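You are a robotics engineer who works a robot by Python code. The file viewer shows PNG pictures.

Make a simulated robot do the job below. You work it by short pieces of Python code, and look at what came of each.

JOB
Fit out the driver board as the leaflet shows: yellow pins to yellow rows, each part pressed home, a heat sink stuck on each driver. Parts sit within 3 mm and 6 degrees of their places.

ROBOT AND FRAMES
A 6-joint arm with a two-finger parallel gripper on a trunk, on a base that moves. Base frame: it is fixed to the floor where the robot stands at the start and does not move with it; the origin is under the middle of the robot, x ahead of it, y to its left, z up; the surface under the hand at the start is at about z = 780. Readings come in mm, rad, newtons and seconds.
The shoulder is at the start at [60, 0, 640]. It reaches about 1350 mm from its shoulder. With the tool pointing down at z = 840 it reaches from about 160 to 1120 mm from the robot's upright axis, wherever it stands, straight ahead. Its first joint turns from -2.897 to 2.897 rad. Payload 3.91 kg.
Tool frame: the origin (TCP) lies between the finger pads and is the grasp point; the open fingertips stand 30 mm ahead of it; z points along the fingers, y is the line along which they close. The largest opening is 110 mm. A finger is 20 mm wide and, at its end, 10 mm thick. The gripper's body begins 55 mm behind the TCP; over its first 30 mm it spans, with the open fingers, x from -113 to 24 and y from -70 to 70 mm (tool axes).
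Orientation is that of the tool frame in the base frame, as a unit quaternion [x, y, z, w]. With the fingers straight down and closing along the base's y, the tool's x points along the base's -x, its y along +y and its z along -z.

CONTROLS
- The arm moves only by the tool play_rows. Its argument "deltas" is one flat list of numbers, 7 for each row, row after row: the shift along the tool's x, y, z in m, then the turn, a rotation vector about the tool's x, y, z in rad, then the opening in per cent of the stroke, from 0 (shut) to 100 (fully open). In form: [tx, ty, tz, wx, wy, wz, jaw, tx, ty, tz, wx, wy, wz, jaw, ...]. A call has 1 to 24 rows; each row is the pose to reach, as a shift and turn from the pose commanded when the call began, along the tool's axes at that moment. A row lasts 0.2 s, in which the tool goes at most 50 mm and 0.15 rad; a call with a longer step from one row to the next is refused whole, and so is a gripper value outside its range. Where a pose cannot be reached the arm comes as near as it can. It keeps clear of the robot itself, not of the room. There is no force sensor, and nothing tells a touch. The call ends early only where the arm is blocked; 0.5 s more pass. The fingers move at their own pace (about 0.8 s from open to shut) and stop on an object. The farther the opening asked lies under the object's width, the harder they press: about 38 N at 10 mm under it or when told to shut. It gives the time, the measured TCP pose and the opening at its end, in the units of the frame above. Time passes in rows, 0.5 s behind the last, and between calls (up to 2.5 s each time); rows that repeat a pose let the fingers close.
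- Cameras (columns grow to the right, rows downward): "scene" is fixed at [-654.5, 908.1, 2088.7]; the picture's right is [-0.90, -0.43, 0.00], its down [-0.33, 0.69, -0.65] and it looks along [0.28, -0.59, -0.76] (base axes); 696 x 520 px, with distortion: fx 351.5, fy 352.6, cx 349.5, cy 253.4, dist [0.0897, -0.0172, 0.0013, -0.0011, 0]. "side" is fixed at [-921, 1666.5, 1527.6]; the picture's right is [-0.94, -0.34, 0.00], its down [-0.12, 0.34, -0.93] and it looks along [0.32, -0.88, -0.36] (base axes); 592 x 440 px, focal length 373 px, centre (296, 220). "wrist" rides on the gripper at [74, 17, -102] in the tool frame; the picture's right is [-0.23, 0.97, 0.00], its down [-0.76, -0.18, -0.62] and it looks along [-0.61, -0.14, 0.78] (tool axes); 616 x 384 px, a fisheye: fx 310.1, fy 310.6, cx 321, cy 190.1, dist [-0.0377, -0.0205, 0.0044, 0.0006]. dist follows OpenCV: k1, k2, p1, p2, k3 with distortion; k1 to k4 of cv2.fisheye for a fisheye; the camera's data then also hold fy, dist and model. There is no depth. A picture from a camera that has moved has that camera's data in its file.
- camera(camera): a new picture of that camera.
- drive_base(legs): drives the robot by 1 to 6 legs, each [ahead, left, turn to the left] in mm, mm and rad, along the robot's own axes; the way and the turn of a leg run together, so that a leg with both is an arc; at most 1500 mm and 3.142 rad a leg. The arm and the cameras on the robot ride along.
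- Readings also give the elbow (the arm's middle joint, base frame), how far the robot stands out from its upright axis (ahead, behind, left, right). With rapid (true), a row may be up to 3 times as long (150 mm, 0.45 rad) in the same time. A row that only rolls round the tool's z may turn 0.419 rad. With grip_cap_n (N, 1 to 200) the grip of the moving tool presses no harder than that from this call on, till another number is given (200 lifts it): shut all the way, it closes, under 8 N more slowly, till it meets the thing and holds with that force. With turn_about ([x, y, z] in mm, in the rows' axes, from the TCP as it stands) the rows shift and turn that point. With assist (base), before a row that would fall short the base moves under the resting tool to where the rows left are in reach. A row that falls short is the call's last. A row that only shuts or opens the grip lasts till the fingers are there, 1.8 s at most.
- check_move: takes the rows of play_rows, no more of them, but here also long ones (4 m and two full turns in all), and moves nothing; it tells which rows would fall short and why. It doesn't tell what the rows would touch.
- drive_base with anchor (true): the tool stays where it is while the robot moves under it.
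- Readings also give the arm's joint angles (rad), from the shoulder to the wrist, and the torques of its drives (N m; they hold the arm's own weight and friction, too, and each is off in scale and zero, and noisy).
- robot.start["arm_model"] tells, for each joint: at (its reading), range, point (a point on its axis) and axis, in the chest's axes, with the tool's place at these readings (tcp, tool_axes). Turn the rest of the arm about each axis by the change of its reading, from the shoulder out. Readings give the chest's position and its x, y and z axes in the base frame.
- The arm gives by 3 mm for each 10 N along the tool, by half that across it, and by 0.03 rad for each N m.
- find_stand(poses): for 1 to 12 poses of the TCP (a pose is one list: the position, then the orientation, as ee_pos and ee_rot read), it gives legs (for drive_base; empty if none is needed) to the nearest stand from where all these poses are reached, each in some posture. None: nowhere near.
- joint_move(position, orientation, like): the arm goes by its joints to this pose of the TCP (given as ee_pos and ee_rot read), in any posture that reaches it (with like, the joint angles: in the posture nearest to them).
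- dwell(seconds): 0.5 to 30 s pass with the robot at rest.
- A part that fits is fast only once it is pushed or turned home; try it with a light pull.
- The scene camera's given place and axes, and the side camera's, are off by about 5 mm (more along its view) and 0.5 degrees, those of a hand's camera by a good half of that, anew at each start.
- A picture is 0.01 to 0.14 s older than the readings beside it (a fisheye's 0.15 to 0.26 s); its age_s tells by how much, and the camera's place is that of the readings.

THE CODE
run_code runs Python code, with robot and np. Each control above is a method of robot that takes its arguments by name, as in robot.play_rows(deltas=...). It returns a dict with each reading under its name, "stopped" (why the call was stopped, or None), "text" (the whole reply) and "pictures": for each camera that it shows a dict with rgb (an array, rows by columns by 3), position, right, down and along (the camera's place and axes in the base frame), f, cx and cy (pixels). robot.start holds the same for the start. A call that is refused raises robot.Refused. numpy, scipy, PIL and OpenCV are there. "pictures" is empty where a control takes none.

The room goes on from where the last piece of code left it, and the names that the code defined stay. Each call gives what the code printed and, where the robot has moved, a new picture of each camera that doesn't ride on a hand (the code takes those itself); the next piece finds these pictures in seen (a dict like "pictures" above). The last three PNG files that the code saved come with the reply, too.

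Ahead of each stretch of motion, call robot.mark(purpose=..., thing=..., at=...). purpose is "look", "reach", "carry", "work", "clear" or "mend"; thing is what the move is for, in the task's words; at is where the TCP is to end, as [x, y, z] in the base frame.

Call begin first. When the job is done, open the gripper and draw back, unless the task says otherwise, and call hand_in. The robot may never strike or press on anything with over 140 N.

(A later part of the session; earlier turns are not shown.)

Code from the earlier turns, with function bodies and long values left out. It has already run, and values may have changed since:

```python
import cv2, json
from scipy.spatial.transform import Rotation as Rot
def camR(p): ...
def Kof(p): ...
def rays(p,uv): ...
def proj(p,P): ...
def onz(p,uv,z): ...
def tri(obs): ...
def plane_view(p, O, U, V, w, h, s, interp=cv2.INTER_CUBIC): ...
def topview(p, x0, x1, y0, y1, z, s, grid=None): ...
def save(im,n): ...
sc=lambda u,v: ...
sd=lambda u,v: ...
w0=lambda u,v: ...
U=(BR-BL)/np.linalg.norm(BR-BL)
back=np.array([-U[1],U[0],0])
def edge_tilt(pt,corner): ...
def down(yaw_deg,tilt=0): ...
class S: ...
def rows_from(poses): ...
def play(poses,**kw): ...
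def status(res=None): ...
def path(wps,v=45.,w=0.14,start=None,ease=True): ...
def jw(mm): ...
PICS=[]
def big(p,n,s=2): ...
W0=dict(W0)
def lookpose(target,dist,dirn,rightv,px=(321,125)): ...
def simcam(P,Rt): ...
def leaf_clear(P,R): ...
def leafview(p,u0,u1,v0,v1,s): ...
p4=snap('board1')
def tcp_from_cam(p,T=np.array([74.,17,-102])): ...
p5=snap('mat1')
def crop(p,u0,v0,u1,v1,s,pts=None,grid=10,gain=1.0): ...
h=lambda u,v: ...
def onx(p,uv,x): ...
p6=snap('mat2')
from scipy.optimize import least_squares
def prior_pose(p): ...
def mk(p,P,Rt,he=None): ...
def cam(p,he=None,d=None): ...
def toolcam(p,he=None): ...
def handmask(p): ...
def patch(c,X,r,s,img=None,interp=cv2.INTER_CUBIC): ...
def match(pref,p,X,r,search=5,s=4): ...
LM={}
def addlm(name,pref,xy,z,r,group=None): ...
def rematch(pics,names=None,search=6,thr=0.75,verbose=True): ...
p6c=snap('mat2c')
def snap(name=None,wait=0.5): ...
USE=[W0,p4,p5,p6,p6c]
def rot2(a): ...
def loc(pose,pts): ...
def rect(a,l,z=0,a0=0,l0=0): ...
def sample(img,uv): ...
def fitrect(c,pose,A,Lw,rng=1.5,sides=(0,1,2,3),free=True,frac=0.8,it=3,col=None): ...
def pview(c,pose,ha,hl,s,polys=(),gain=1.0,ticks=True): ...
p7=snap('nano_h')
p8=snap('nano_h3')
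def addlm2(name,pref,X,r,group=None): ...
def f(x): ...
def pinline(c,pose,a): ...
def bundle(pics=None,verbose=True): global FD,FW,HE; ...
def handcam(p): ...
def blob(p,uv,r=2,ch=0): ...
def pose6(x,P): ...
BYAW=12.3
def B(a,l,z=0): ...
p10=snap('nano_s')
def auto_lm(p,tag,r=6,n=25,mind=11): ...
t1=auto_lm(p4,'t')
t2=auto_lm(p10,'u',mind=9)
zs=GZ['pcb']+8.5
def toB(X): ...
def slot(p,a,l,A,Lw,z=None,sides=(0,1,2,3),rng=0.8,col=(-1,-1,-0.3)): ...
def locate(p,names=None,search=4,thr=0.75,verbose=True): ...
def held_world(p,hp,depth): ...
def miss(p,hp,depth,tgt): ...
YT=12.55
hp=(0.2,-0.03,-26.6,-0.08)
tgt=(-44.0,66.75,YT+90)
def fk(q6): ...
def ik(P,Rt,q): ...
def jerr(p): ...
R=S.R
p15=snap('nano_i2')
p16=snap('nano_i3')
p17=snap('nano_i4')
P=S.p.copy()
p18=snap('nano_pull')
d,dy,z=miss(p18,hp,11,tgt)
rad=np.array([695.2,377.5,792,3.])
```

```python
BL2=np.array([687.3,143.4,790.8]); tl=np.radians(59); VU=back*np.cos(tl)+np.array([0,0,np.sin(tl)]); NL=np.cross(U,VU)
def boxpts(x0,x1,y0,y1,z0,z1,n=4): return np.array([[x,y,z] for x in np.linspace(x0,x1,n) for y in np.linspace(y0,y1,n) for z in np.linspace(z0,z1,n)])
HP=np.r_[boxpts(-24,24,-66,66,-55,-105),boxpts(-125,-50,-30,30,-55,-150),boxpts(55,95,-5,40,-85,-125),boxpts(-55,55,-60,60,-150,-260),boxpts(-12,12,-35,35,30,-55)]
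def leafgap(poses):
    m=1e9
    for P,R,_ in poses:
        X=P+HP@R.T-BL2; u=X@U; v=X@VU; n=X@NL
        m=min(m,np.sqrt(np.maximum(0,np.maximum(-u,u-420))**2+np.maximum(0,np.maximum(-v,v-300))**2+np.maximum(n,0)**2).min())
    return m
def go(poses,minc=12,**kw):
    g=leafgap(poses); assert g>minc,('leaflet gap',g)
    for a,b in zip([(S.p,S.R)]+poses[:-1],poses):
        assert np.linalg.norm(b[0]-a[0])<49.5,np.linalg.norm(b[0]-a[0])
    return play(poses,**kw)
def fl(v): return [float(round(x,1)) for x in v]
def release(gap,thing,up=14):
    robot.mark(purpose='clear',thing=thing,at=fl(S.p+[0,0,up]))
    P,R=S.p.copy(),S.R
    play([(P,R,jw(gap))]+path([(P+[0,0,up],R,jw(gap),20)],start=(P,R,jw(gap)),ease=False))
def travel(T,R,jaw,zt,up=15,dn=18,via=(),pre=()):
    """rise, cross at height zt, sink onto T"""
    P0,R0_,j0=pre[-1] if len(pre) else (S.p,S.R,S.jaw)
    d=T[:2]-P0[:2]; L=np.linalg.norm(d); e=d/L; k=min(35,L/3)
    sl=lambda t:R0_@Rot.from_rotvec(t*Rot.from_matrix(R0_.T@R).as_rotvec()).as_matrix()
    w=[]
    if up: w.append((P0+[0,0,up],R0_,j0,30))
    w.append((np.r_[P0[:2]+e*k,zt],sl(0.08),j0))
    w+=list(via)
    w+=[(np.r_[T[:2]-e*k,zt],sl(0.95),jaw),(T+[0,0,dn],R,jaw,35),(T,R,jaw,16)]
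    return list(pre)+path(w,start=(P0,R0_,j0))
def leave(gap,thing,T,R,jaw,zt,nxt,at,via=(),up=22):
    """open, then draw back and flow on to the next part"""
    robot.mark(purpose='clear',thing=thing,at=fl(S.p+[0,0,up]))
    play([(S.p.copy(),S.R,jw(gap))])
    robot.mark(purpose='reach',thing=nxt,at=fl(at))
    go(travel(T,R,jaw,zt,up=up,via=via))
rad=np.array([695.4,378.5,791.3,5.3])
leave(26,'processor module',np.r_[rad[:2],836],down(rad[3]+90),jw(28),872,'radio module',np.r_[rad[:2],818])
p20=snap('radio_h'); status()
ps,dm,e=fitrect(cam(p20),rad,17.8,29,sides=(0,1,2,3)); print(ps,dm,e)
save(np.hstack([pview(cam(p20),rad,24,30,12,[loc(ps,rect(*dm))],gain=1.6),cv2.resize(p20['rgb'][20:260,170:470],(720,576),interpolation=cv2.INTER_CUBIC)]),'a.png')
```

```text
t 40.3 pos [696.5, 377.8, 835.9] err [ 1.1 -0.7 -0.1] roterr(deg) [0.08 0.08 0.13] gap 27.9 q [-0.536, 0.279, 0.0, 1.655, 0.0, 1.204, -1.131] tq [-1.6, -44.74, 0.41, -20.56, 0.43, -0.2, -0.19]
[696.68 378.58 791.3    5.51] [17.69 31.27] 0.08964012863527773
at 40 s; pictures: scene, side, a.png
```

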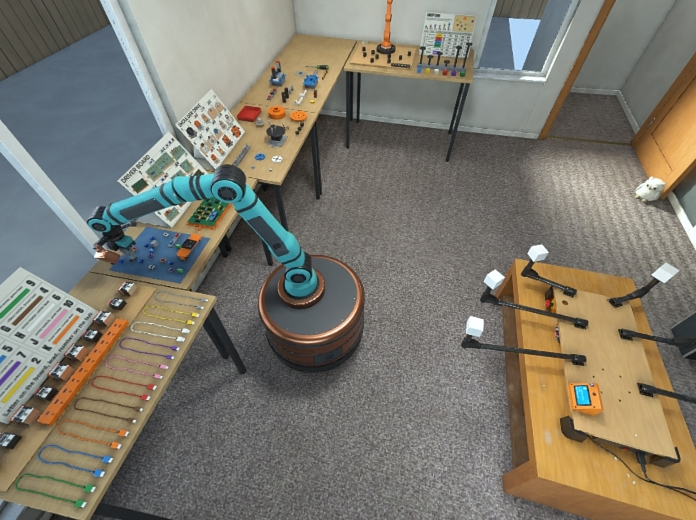

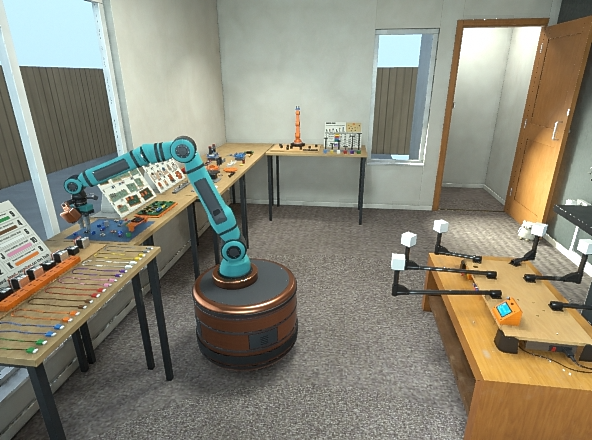

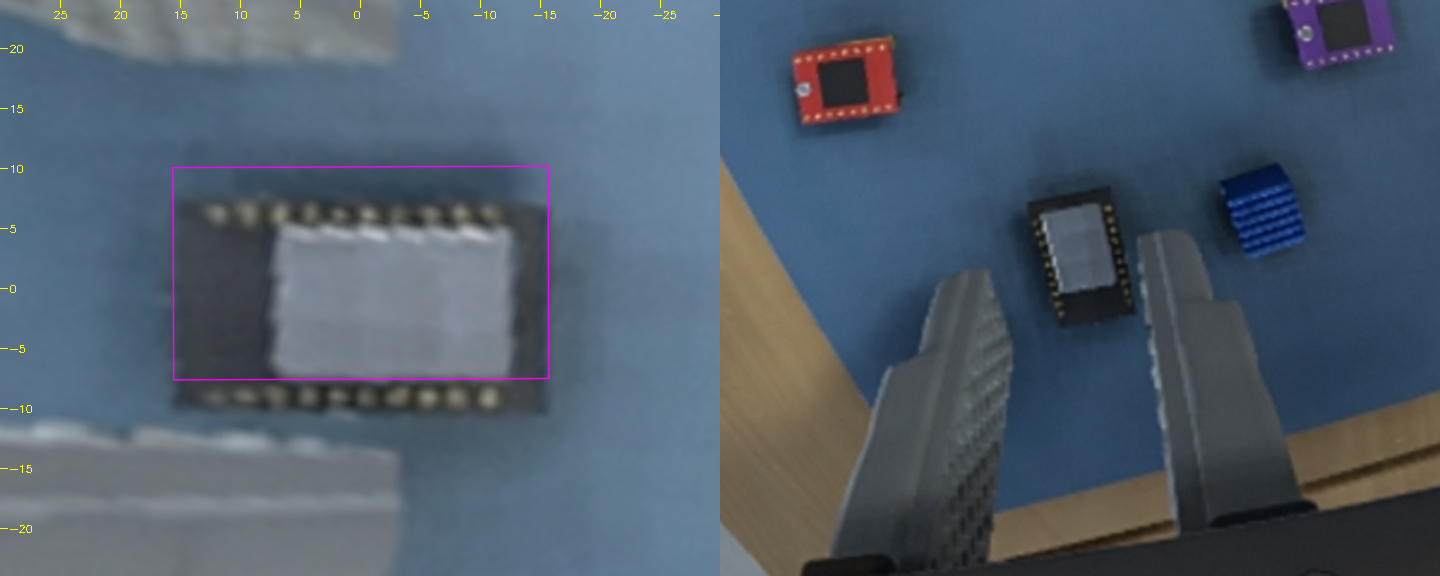

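```python
def grasp(p,pose,yawoff,ztrue,thing,jaw=0.,**kw):
    c=cam(p); d=np.array(pose[:2])-c['P'][:2]
    G=np.r_[S.p[:2]+d,ztrue-0.7]; R=down(pose[3]+yawoff)
    robot.mark(purpose='reach',thing=thing,at=fl(G))
    j=S.jaw
    play(path([(np.r_[G[:2],(G[2]+S.p[2])/2],R,j),(G,R,j)],v=12,ease=False)+[(G,R,j),(G,R,jaw)],**kw); status()
def carry(T,R,zt,thing,at,via=(),up=22,dn=14):
    robot.mark(purpose='carry',thing=thing,at=fl(at))
    go(travel(T,R,S.jaw,zt,up=up,dn=dn,via=via))
ps,dm,e=fitrect(cam(p20),(*loc(rad,[[-1.5,0,0]])[0],5.3),17.6,31,rng=0.9,col=(-1,-1,-1)); print(ps,dm,e)
grasp(p20,ps,90,818.1,'radio module')
assert 14<S.last['finger_gap']<19
tgt=(-43.55,-5.45,YT+90)
T=B(tgt[0],tgt[1],842.6)+[0.7,0,0]
carry(T,down(YT+90),880,'radio module',np.r_[T[:2],834.5])
p21=snap('radio_s'); status(); locate(p21)
hc=handcam(p21)
ps,dm,e=fitrect(hc,(0,0,-26.6,0),30.5,17.6,sides=(0,2),col=(-1,-1,-1)); print(ps,dm,e)
save(np.hstack([pview(hc,(0,0,-26.6,0),24,22,12,[loc(ps,rect(*dm))],gain=1.6),cv2.resize(p21['rgb'][0:240,140:500],(864,576),interpolation=cv2.INTER_CUBIC)]),'a.png')
```

```text
[694.46 378.38 791.3    4.29] [19.  31.2] 0.05155135758560239
t 41.7 pos [694.7, 376.6, 817.8] err [ 0.93 -2.05  0.4 ] roterr(deg) [-0.17  0.16 -0.32] gap 16.6 q [-0.538, 0.288, 0.0, 1.679, 0.0, 1.175, -1.103] tq [-1.69, -45.27, 0.35, -20.34, 0.45, -0.21, -0.21]
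t 46.3 pos [559.3, -66.3, 846.3] err [-0.01 -1.7   3.7 ] roterr(deg) [-0.25  0.05 -0.21] gap 16.6 q [0.131, -0.106, 0.0, 2.101, -0.003, 1.147, -1.913] tq [-1.74, -19.96, 0.64, -19.83, 0.26, -0.06, -0.17]
locate radio_s 5 rms 0.25 [('RELAY', [-0.7, -0.0])] d [-0.63 -0.47 -0.32] true-cmd [-1.37 -1.33  2.84] [-0.21  0.11 -0.17]
[ -0.6   -0.11 -26.6   25.6 ] [29.95 17.6 ] 0.5193745103296048
at 46 s; pictures: scene, side, a.png
```

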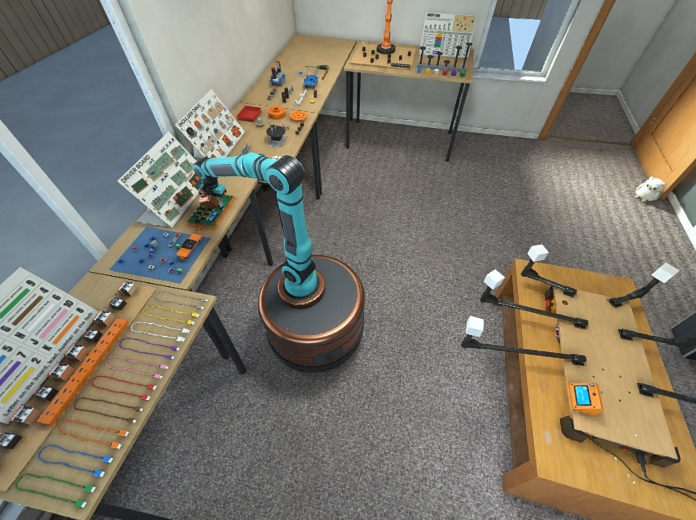

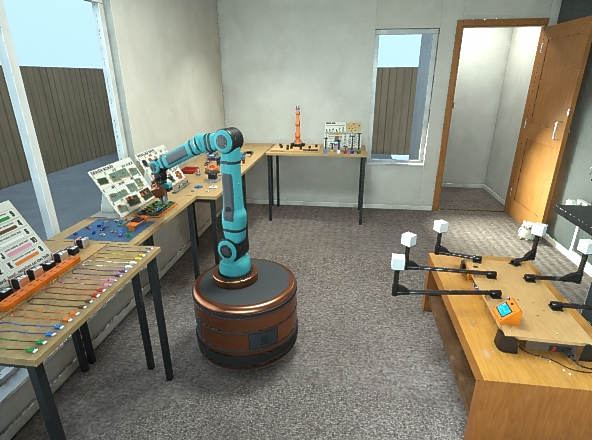

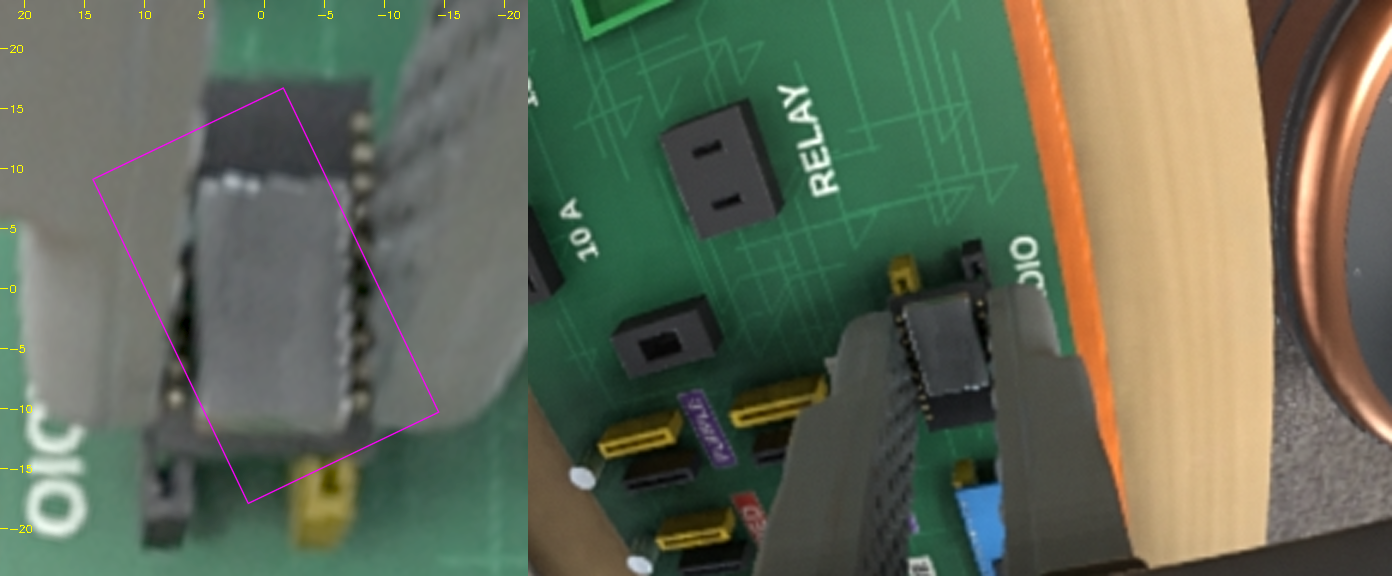

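```python
t3=auto_lm(p21,'v',r=6,mind=9); print(len(t3))
USE.append(p21); rematch([W0,p4,p10],t3,search=3,thr=0.7,verbose=False); rematch([p21],t1+t2,search=3,thr=0.7,verbose=False)
USE=[W0,p4,p5,p6,p6c,p7,p8,p10,p21]; bundle()
BOARD_LM=[n for n,l in LM.items() if l['group']=='pcb' and sum(id(p) in l['obs'] for p in USE)>=1]
def fitdots(p,pts,x0,fixz=None,ch=0,c=None,sz=1e3):
    c=c or handcam(p); x=np.array(x0,float)
    for it in range(2):
        uv=np.array([blob(p,u,ch=ch) for u in proj(c,loc(x,pts))])
        s=least_squares(lambda x:np.r_[(proj(c,loc(x,pts))-uv).ravel(),(x[2]-x0[2])/sz*0.2],x,loss='soft_l1',f_scale=0.2); x=s.x
    return x,np.round(np.linalg.norm(s.fun[:-1].reshape(-1,2),axis=1),1)
rp=np.array([[(-4.5+i)*2.54,-7.62,0] for i in range(10)]+[[(-4.5+i)*2.54,7.62,0] for i in range(3)])
x,e=fitdots(p21,rp,(1.4,-0.1,-25.1,0)); print(x,e)
print(cam(p21)['P']-S.p)
save(pview(cam(p21),(*B(-43,-10)[:2],zs,BYAW),20,30,16,[loc((*B(a,-5.45)[:2],zs,YT),rect(1.6,24.4)) for a in(-35.9,-51.15)],gain=1.7),'a.png')
```

```text
12
cost 41.5 HE [-3.89  0.67  5.6 ] [-0.15 -0.02 -0.38] +- [0.42 0.33 0.5 ] FD [0.75] [9.69] {'mat': (781.07, 1.96), 'pcb': (795.3, 0.73)}
  start [-0.1   0.2  -0.06] [ 0.04  0.02 -0.09] 12 rms 0.09 []
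  board1 [ 8.99 -5.21  1.97] [ 0.52 -1.51  0.21] 20 rms 0.49 [('v3', [3.1, -0.1])]
  mat1 [ 0.56  2.27 -0.06] [-0.01 -0.01 -0.04] 11 rms 0.07 []
  mat2 [-0.58  0.48 -0.43] [ 0.    0.04 -0.02] 5 rms 0.02 []
  mat2c [-0.05 -0.07  0.05] [-0. -0.  0.] 4 rms 0.02 []
  nano_h [-0.28 -0.09  0.06] [ 0.03  0.01 -0.01] 4 rms 0.03 []
  nano_h3 [ 0.18  0.06 -0.03] [-0.   -0.01 -0.  ] 2 rms 0.02 []
  nano_s [ 0.53 -0.16  0.41] [-0.03 -0.03  0.02] 11 rms 0.06 []
  radio_s [-0.26 -0.09 -0.36] [-0.    0.05  0.06] 17 rms 0.09 []
[ -2.2    2.23 -18.23  -5.65] [1.8 0.9 1.5 1.5 2.8 2.6 2.2 0.7 0.7 0.5 2.2 2.2 2.4]
[-1.   -0.95  2.8 ]
at 46 s; pictures: a.png
```

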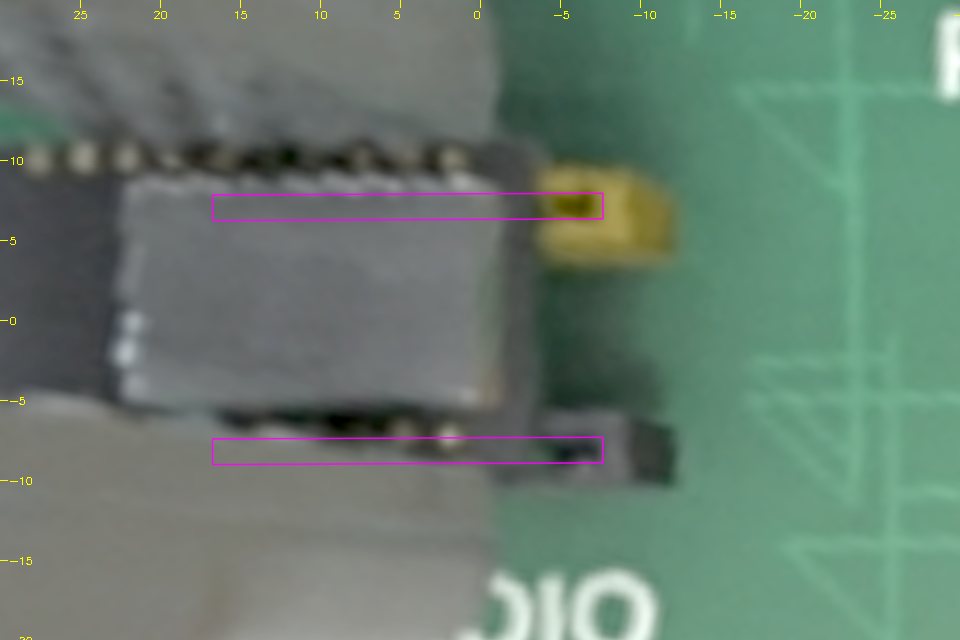

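```python
LM['v3']['obs'].pop(id(p4),None); p4['sig']=(8,0.02); bundle(verbose=0)
hp=(1.1,-0.04,-26.2,0.); tgt=(-43.45,-5.2,YT+90)
d,dy,z=miss(p21,hp,11,tgt); print(cam(p21)['P']-S.p)
def correct(d,dy,dz,gain=0.75):
    R=Rot.from_euler('z',dy*gain,degrees=True).as_matrix()@S.R; dd=np.r_[np.array(d)*gain,dz]
    play([(S.p+dd*[1,1,0.5],R,S.jaw),(S.p+dd,R,S.jaw)])
correct(d,dy,-1.2)
p22=snap('radio_s2'); status(); locate(p22); d,dy,z=miss(p22,hp,11,tgt)
```

```text
miss (board a,l) [0.68 0.05] yaw 0.25 pin z 808.21 tilt [-0.2  0.1]
[-1.04 -0.88  2.82]
t 47.5 pos [558.6, -65.2, 842.5] err [-1.2  -0.74  1.1 ] roterr(deg) [-0.18  0.14  0.09] gap 16.6 q [0.129, -0.105, 0.0, 2.103, -0.003, 1.143, -1.92] tq [-1.75, -19.8, 0.68, -19.94, 0.37, -0.12, -0.11]
locate radio_s2 17 rms 0.08 [] d [ 0.07 -0.68  0.34] true-cmd [-0.95 -0.27  1.56] [-0.23  0.12  0.06]
miss (board a,l) [-0.03 -0.54] yaw -0.24 pin z 805.76 tilt [-0.23  0.12]
at 47 s; pictures: scene, side
```

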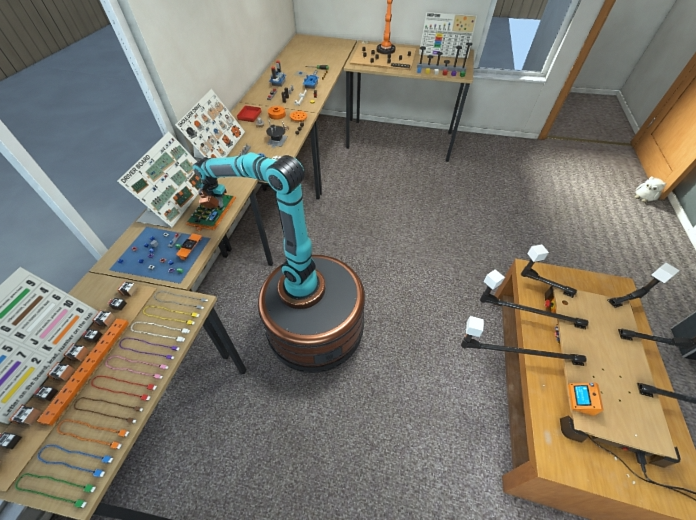

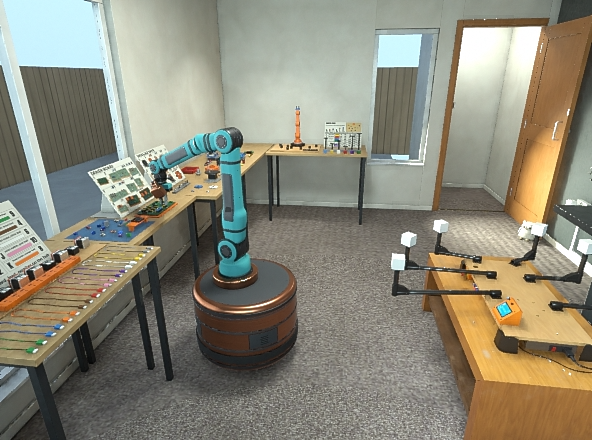

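```python
def inhand_shift(pa,pb,box=(296,125,332,175)):
    g=lambda p:cv2.cvtColor(p['rgb'],cv2.COLOR_RGB2GRAY).astype(np.float32)[box[1]:box[3],box[0]:box[2]]
    W=np.eye(2,3,dtype=np.float32)
    try:
        cc,W=cv2.findTransformECC(g(pa),g(pb),W,cv2.MOTION_TRANSLATION,(3,50,1e-4),None,3); return np.round([W[0,2],W[1,2],cc],2)
    except Exception as ex: return None
def sink(d,dy,ztarget,gain=0.6,step=2.2):
    R=Rot.from_euler('z',dy*gain,degrees=True).as_matrix()@S.R; P=S.p+np.r_[np.array(d)*gain,0]
    dz=P[2]-ztarget; n=max(2,int(np.ceil(dz/step)))
    fr=(np.arange(1,n+1)-0.5*(gain>0))/(n-0.5*(gain>0))
    play([(P-[0,0,dz*f],R,S.jaw) for f in fr])
zseat=807.85-hp[2]
robot.mark(purpose='work',thing='radio module',at=fl(np.r_[S.p[:2],zseat]))
sink(d,dy,zseat+0.8)
p23=snap('radio_i'); status(); locate(p23); d,dy,z=miss(p23,hp,11,tgt); print(inhand_shift(p22,p23))
if z<802.3:
    sink(d,0,zseat-10,gain=0.,step=2.8)
    p24=snap('radio_p'); status(); locate(p24); d,dy,z=miss(p24,hp,11,tgt); print(inhand_shift(p22,p24))
save(crop(PICS[-1],240,70,400,210,6,gain=1.4),'a.png')
```

```text
t 48.8 pos [560.0, -66.1, 838.5] err [ 0.15 -1.32  3.65] roterr(deg) [-0.04  0.32  0.16] gap 16.6 q [0.129, -0.098, 0.0, 2.107, -0.003, 1.138, -1.922] tq [-1.88, -15.88, 0.74, -18.81, 0.45, -1.16, -0.13]
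locate radio_i 17 rms 0.08 [] d [-0.14  0.02 -0.06] true-cmd [-0.66 -0.35  3.67] [-0.18  0.36  0.19]
miss (board a,l) [-0.14 -0.15] yaw -0.23 pin z 801.32 tilt [-0.18  0.36]
[-0.02  0.02  0.99]
t 50.3 pos [559.6, -65.6, 834.0] err [-0.25 -0.82  9.95] roterr(deg) [-0.11  0.23  0.  ] gap 16.6 q [0.129, -0.096, 0.0, 2.112, -0.002, 1.127, -1.922] tq [-3.52, -6.37, 0.68, -9.53, 1.02, -1.39, -0.16]
locate radio_p 15 rms 0.06 [] d [-0.31  0.07  0.35] true-cmd [-0.75 -0.57 10.76] [-0.15  0.16  0.15]
miss (board a,l) [-0.13  0.06] yaw -0.19 pin z 797.61 tilt [-0.15  0.16]
[0.03 0.02 0.99]
at 50 s; pictures: scene, side, a.png
```

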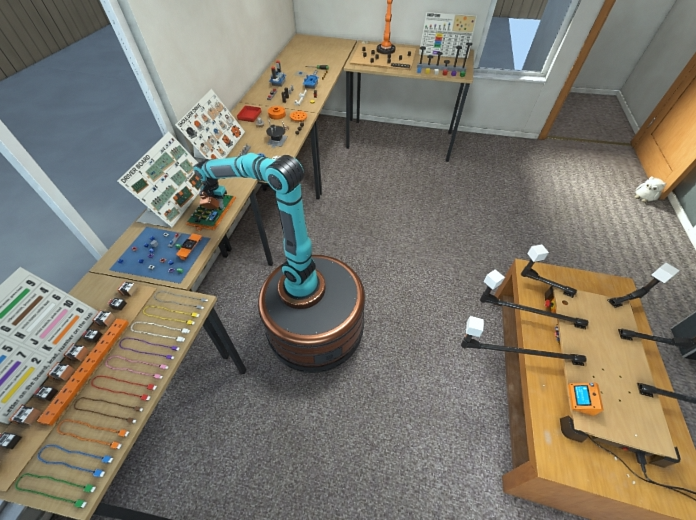

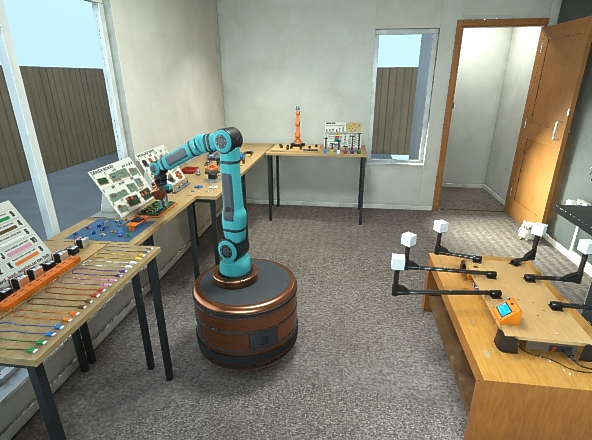

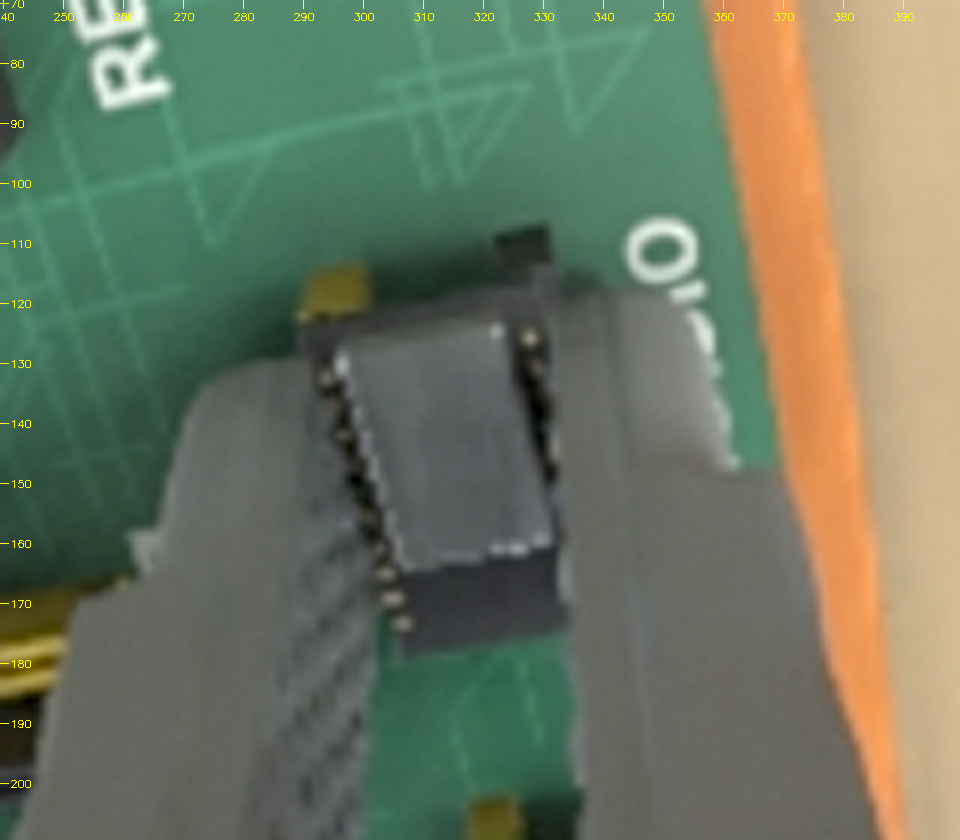

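```python
sink(d,0,S.p[2]-3,gain=0.,step=1.5)
p25=snap('radio_p2'); status(); locate(p25); d,dy,z=miss(p25,hp,11,tgt); print(inhand_shift(p22,p25))
locate(p17); print(cam(p17)['P'],cam(p25)['P'])
# drivers on the mat
for nm,q,xy in [('W_a',p6c,(675,199)),('P_a',p5,(638,330)),('R_a',p7,(736,330.5)),('R_b',p5,(570,328)),('P_b',p5,(494,355)),('W_b',p5,(590,376))]:
    print(nm,fitrect(cam(q),(*xy,792.3,5),10,10,rng=3,col=(-1,-1,-1),it=4))
save(topview(cam(p5),440,720,160,420,791.3,4,20),'a.png')
```

```text
t 51.4 pos [559.6, -65.6, 834.0] err [-0.25 -0.82 12.95] roterr(deg) [-0.09  0.07  0.  ] gap 16.6 q [0.129, -0.094, 0.0, 2.112, -0.002, 1.126, -1.922] tq [-3.52, -1.9, 0.69, -4.94, 1.07, -1.2, -0.3]
locate radio_p2 15 rms 0.07 [] d [-0.29  0.07  0.32] true-cmd [-0.78 -0.56 13.69] [-0.15  0.11  0.15]
miss (board a,l) [-0.13  0.04] yaw -0.19 pin z 797.54 tilt [-0.15  0.11]
[ 0.03 -0.05  0.99]
locate nano_i4 10 rms 0.09 [] d [-0.74 -0.04  0.05] true-cmd [-0.63  0.53 12.28] [-0.    0.06  0.01]
[543.03   5.78 834.78] [559.07 -65.34 834.74]
W_a (array([674.94, 198.91, 792.3 ,  -6.91]), array([9.7 , 9.87]), 0.04674445931076476)
P_a (array([639.17, 330.7 , 792.3 ,  12.63]), array([12.92, 10.55]), 0.06867780932965696)
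R_a (array([736.56, 330.95, 792.3 ,  -6.22]), array([10.05, 10.96]), 0.05409245152896337)
R_b (array([570.41, 328.64, 792.3 ,  11.57]), array([ 9.93, 11.03]), 0.030349623429080083)
P_b (array([494.55, 356.05, 792.3 ,  14.6 ]), array([ 9.88, 10.45]), 0.08843635631993252)
W_b (array([587.49, 377.45, 792.3 , -54.4 ]), array([5.83, 7.08]), 0.11313053349768853)
at 51 s; pictures: scene, side, a.png
```

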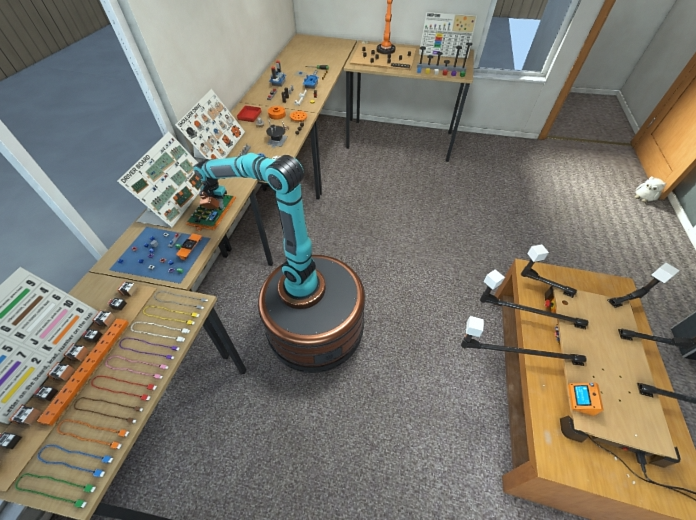

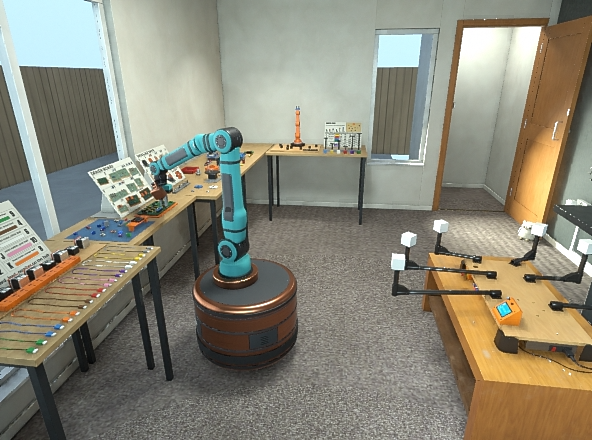

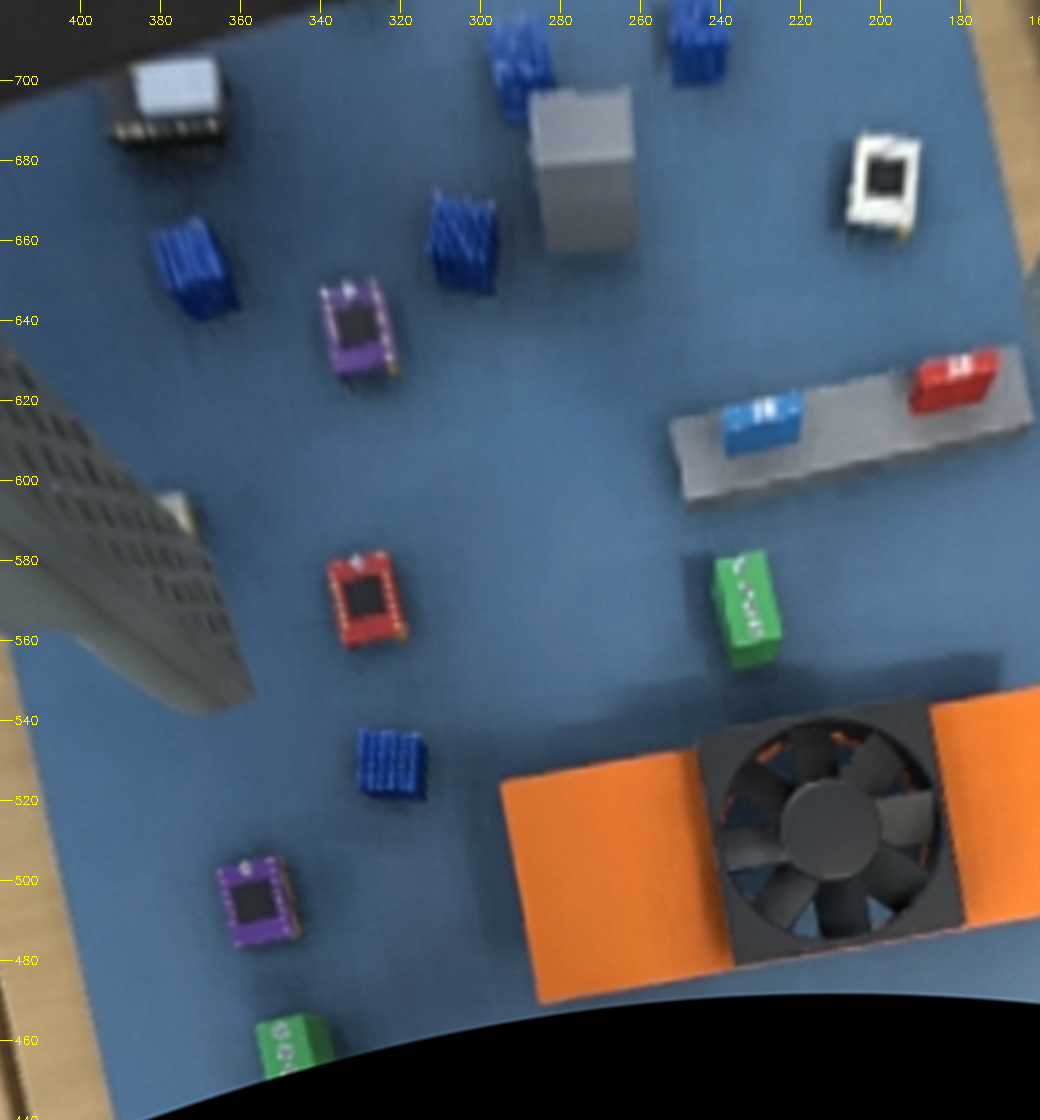

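```python
robot.mark(purpose='work',thing='radio module',at=fl(np.r_[S.p[:2],836]))
P=S.p.copy(); R=S.R
Z=lambda z_:np.r_[P[:2],z_]
play([(Z(828),R,0),(Z(833.8),R,0),(Z(833.8),R,jw(22)),(Z(835.3),R,jw(22)),(Z(835.3),R,jw(22)),(Z(835.3),R,0),(Z(835.3),R,0)]+[(Z(z_),R,0) for z_ in (832.5,829.5,826.5,824)])
p26=snap('radio_p3'); status(); locate(p26); sh=inhand_shift(p25,p26); print(sh)
hc=handcam(p26); print('px per mm down',proj(hc,[[1,0,-25]])-proj(hc,[[1,0,-24]]),' px per mm ahead',proj(hc,[[2,0,-24]])-proj(hc,[[1,0,-24]]))
print(cam(p25)['P'],cam(p26)['P'])
for q in (p25,p26):
    ps,dm,e=fitrect(cam(q),(*B(-43.4,-8.5)[:2],811.2,YT),12.3,19,col=(1,1,1),rng=1.5); print(toB(ps[:3]),dm,e)
```

```text
t 54.8 pos [558.5, -64.9, 834.5] err [-1.35 -0.12 10.5 ] roterr(deg) [0.   0.   0.07] gap 16.6 q [0.129, -0.096, 0.0, 2.114, 0.0, 1.124, -1.922] tq [-2.57, -4.22, 0.67, -9.42, 0.76, -2.24, -0.14]
locate radio_p3 16 rms 0.08 [] d [0.42 0.29 0.08] true-cmd [-1.08  0.44 10.83] [-0.02  0.02  0.21]
[-0.58 -3.89  0.93]
px per mm down [[ 0.02 -1.13]]  px per mm ahead [[0.5  1.83]]
[559.07 -65.34 834.74] [558.77 -64.34 834.83]
[-43.04  -8.85 811.2 ] [12.42 19.4 ] 0.04840512861453925
[-43.26  -9.77 811.2 ] [12.33 19.18] 0.05518628021447006
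at 55 s; pictures: scene, side
```

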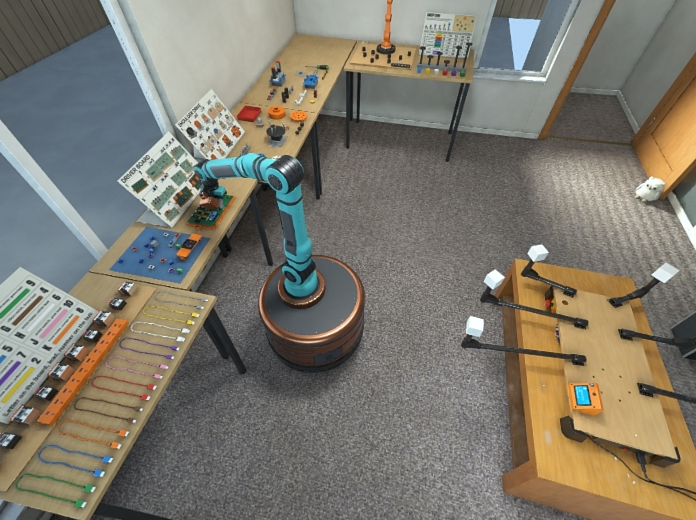

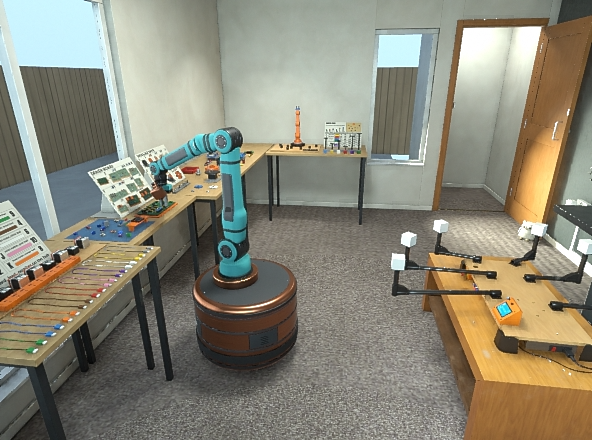

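```python
P=S.p.copy(); R=S.R
Z=lambda z_:np.r_[P[:2],z_]
robot.mark(purpose='work',thing='radio module',at=fl(np.r_[P[:2],840.5]))
play([(Z(829),R,0),(Z(834),R,0),(Z(834),R,jw(22)),(Z(840),R,jw(22)),(Z(845),R,jw(22)),(Z(845),R,0),(Z(842),R,0),(Z(838.7),R,0)])
p27=snap('radio_t1'); status(); locate(p27)
play([(Z(z_),R,0) for z_ in (835.5,832,828.5)])
p28=snap('radio_t2'); status(); locate(p28)
print(cam(p27)['P'],cam(p28)['P'])
save(np.hstack([crop(q,260,90,370,190,6,gain=1.4) for q in (p27,p28)]),'a.png')
```

```text
t 58.0 pos [559.0, -65.2, 840.9] err [-0.85 -0.42  2.2 ] roterr(deg) [-0.11  0.23  0.  ] gap 0.1 q [0.127, -0.103, 0.0, 2.103, -0.002, 1.141, -1.92] tq [-3.0, -16.59, 0.96, -18.01, 0.81, -0.16, -0.11]
locate radio_t1 17 rms 0.08 [] d [0.42 0.18 1.11] true-cmd [-0.6   0.22  3.2 ] [-0.15  0.18  0.17]
t 59.2 pos [559.8, -64.7, 840.9] err [-0.05  0.08 12.4 ] roterr(deg) [-0.11  0.23  0.07] gap 0.1 q [0.129, -0.099, 0.0, 2.103, -0.002, 1.14, -1.923] tq [-1.53, -3.26, 0.8, -6.8, 0.42, -1.36, -0.18]
locate radio_t2 17 rms 0.08 [] d [-0.24 -0.63  0.59] true-cmd [-0.81  0.08 12.8 ] [-0.09  0.15  0.2 ]
[559.25 -64.56 841.9 ] [559.04 -64.7  841.3 ]
at 59 s; pictures: scene, side, a.png
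```

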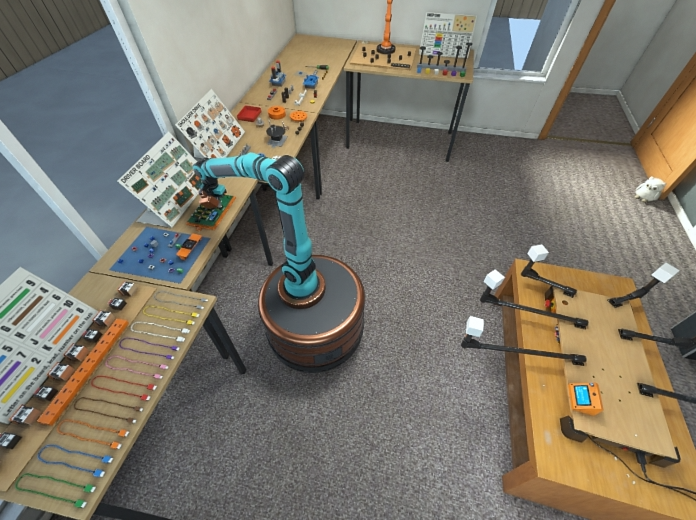

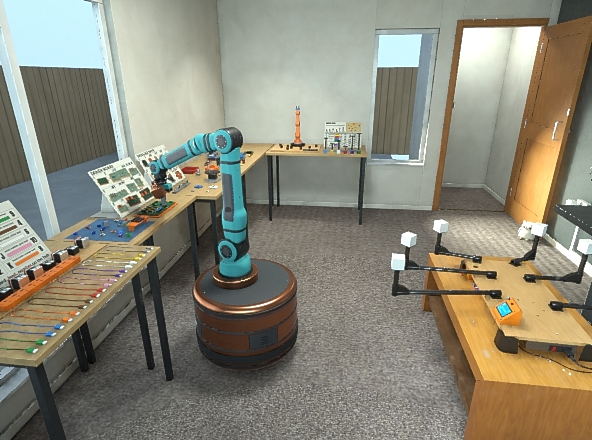

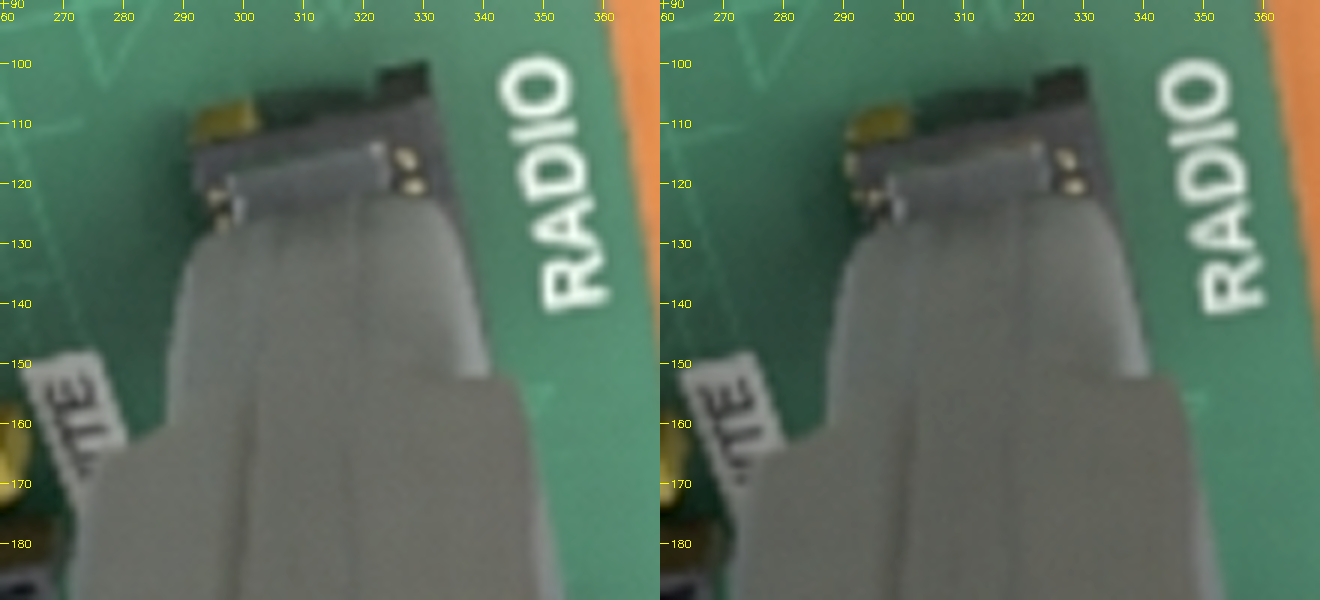

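```python
R=S.R; P=S.p.copy()
Tn=B(-44.0,66.75,0)+[0.7,0,0]
Z=lambda z_:np.r_[Tn[:2],z_]
robot.mark(purpose='mend',thing='processor module',at=fl(Z(840)))
go(path([(np.r_[P[:2],850],R,0,16),(Z(851),R,0),(Z(843),R,0,12),(Z(839),R,0,6)]))
p29=snap('nano_t1'); status(); locate(p29)
play([(Z(z_),R,0) for z_ in (835.5,832,829.5)])
p30=snap('nano_t2'); status(); locate(p30)
play([(Z(z_),R,0) for z_ in (828,826.5)])
p31=snap('nano_t3'); status(); locate(p31)
print(cam(p29)['P'],cam(p30)['P'],cam(p31)['P'])
for q in (p17,p29,p30,p31):
    ps,dm,e=fitrect(cam(q),(*B(-44,66.75-22)[:2],808,YT),18,17,sides=(0,1,2),rng=1.5,frac=0.7); print(toB(ps[:3]),ps[3],dm,'end',toB(ps[:3])[1]-dm[1]/2,e)
save(np.hstack([crop(q,260,50,370,150,6,gain=1.4) for q in (p29,p31)]),'a.png')
```

```text
t 61.3 pos [543.5, 6.1, 841.1] err [0.01 0.26 2.1 ] roterr(deg) [-0.02  0.16  0.07] gap 0.1 q [-0.012, -0.136, 0.0, 2.136, 0.0, 1.14, -1.78] tq [-1.71, -16.09, 0.6, -18.16, 0.33, 0.02, -0.19]
locate nano_t1 10 rms 0.08 [] d [ 0.69  0.85 -0.23] true-cmd [0.63 0.7  2.33] [0.06 0.13 0.17]
t 62.7 pos [544.1, 6.8, 838.1] err [0.61 0.96 8.6 ] roterr(deg) [-0.05 -0.25  0.07] gap 0.1 q [-0.014, -0.136, 0.0, 2.14, -0.002, 1.131, -1.778] tq [-2.48, -6.02, 0.49, -5.9, 0.65, 0.45, -0.13]
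locate nano_t2 10 rms 0.08 [] d [ 0.07 -0.58  0.55] true-cmd [ 0.37  0.88 10.3 ] [-0.04 -0.25  0.14]
t 63.9 pos [544.1, 6.8, 838.0] err [ 0.61  0.96 11.5 ] roterr(deg) [-0.05 -0.25  0.23] gap 0.1 q [-0.014, -0.134, 0.0, 2.14, -0.002, 1.131, -1.778] tq [-2.07, -1.89, 0.8, -2.24, 0.62, 0.29, -0.19]
locate nano_t3 10 rms 0.08 [] d [ 0.07 -0.6   0.58] true-cmd [ 0.36  0.86 13.22] [-0.04 -0.27  0.17]
[544.12   6.54 841.33] [543.86   6.72 839.8 ] [543.85   6.71 839.72]
[-43.53  45.02 808.  ] 12.860260082906768 [18.14 17.  ] end 36.52458174651997 0.0305589000120994
[-43.61  44.99 808.  ] 13.04581404322174 [18.08 17.  ] end 36.49161540798603 0.02515848930933831
[-43.72  44.77 808.  ] 12.846910690212907 [18.01 17.  ] end 36.272255966987146 0.04611497338103676
[-43.7   44.73 808.  ] 12.770058389839985 [18.04 17.  ] end 36.22733080953715 0.02701755833951984
at 64 s; pictures: scene, side, a.png
```

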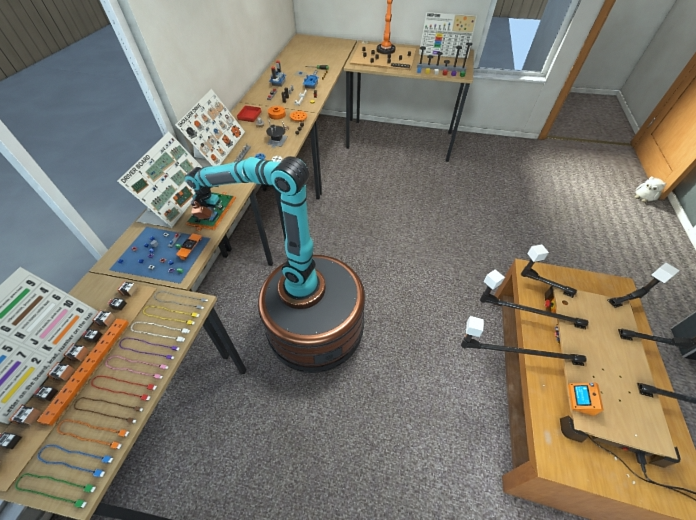

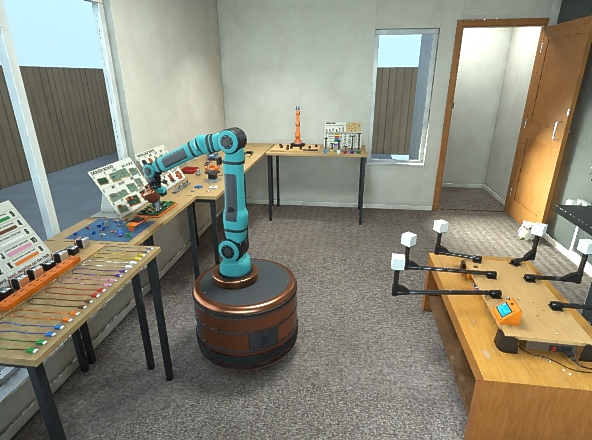

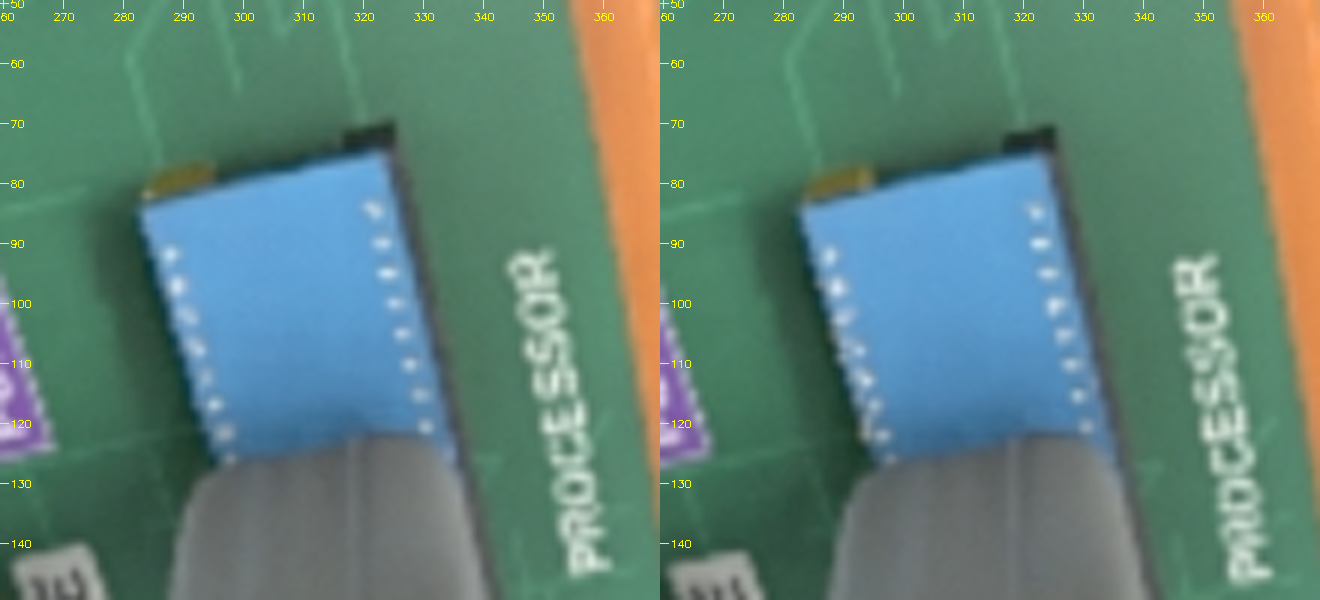

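```python
ZP=792.3
def chip2pcb(ch): return np.r_[loc(ch,[[-1.0,0,0]])[0,:2],ZP,ch[3]]
DRV={'W_a':chip2pcb((674.9,198.9,0,-6.9)),'P_a':chip2pcb((638.2,330.4,0,12.6)),'R_a':chip2pcb((736.4,330.7,0,-6.2)),'R_b':chip2pcb((570.4,328.6,0,11.6)),'P_b':chip2pcb((494.5,356,0,14.6))}
w=DRV['W_a']
robot.mark(purpose='clear',thing='processor module',at=fl(S.p+[0,0,30]))
pp=travel(np.r_[w[:2],836],down(w[3]+90),jw(30),868,up=28); print(leafgap(pp),len(pp))
robot.mark(purpose='reach',thing='white driver',at=fl(np.r_[w[:2],820.3]))
go(pp)
p32=snap('Wa_h'); status()
ps,dm,e=fitrect(cam(p32),w,20.3,15.3,rng=2,col=(1,1,1)); print(ps,dm,e)
def show(p,c,pose,polys,ha=22,hl=22,s=13,gain=1.2,name='a.png'):
    H=int(2*ha*s); save(np.hstack([pview(c,pose,ha,hl,s,polys,gain=gain),cv2.resize(p['rgb'][0:240,150:490],(int(H*340/240),H),interpolation=cv2.INTER_CUBIC)]),name)
show(p32,cam(p32),ps,[loc(ps,rect(*dm))],gain=1)
```

```text
14.310313878268545 9
t 67.5 pos [672.6, 196.4, 835.2] err [-1.31 -2.62 -0.8 ] roterr(deg) [ 0.    0.   -0.39] gap 29.7 q [-0.311, 0.127, 0.0, 1.861, 0.0, 1.15, -1.133] tq [-1.82, -34.76, 0.56, -20.03, 0.3, -0.2, -0.19]
[674.23 199.2  792.3   -5.73] [20.54 15.6 ] 0.08429710346185101
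at 67 s; pictures: scene, side, a.png
```

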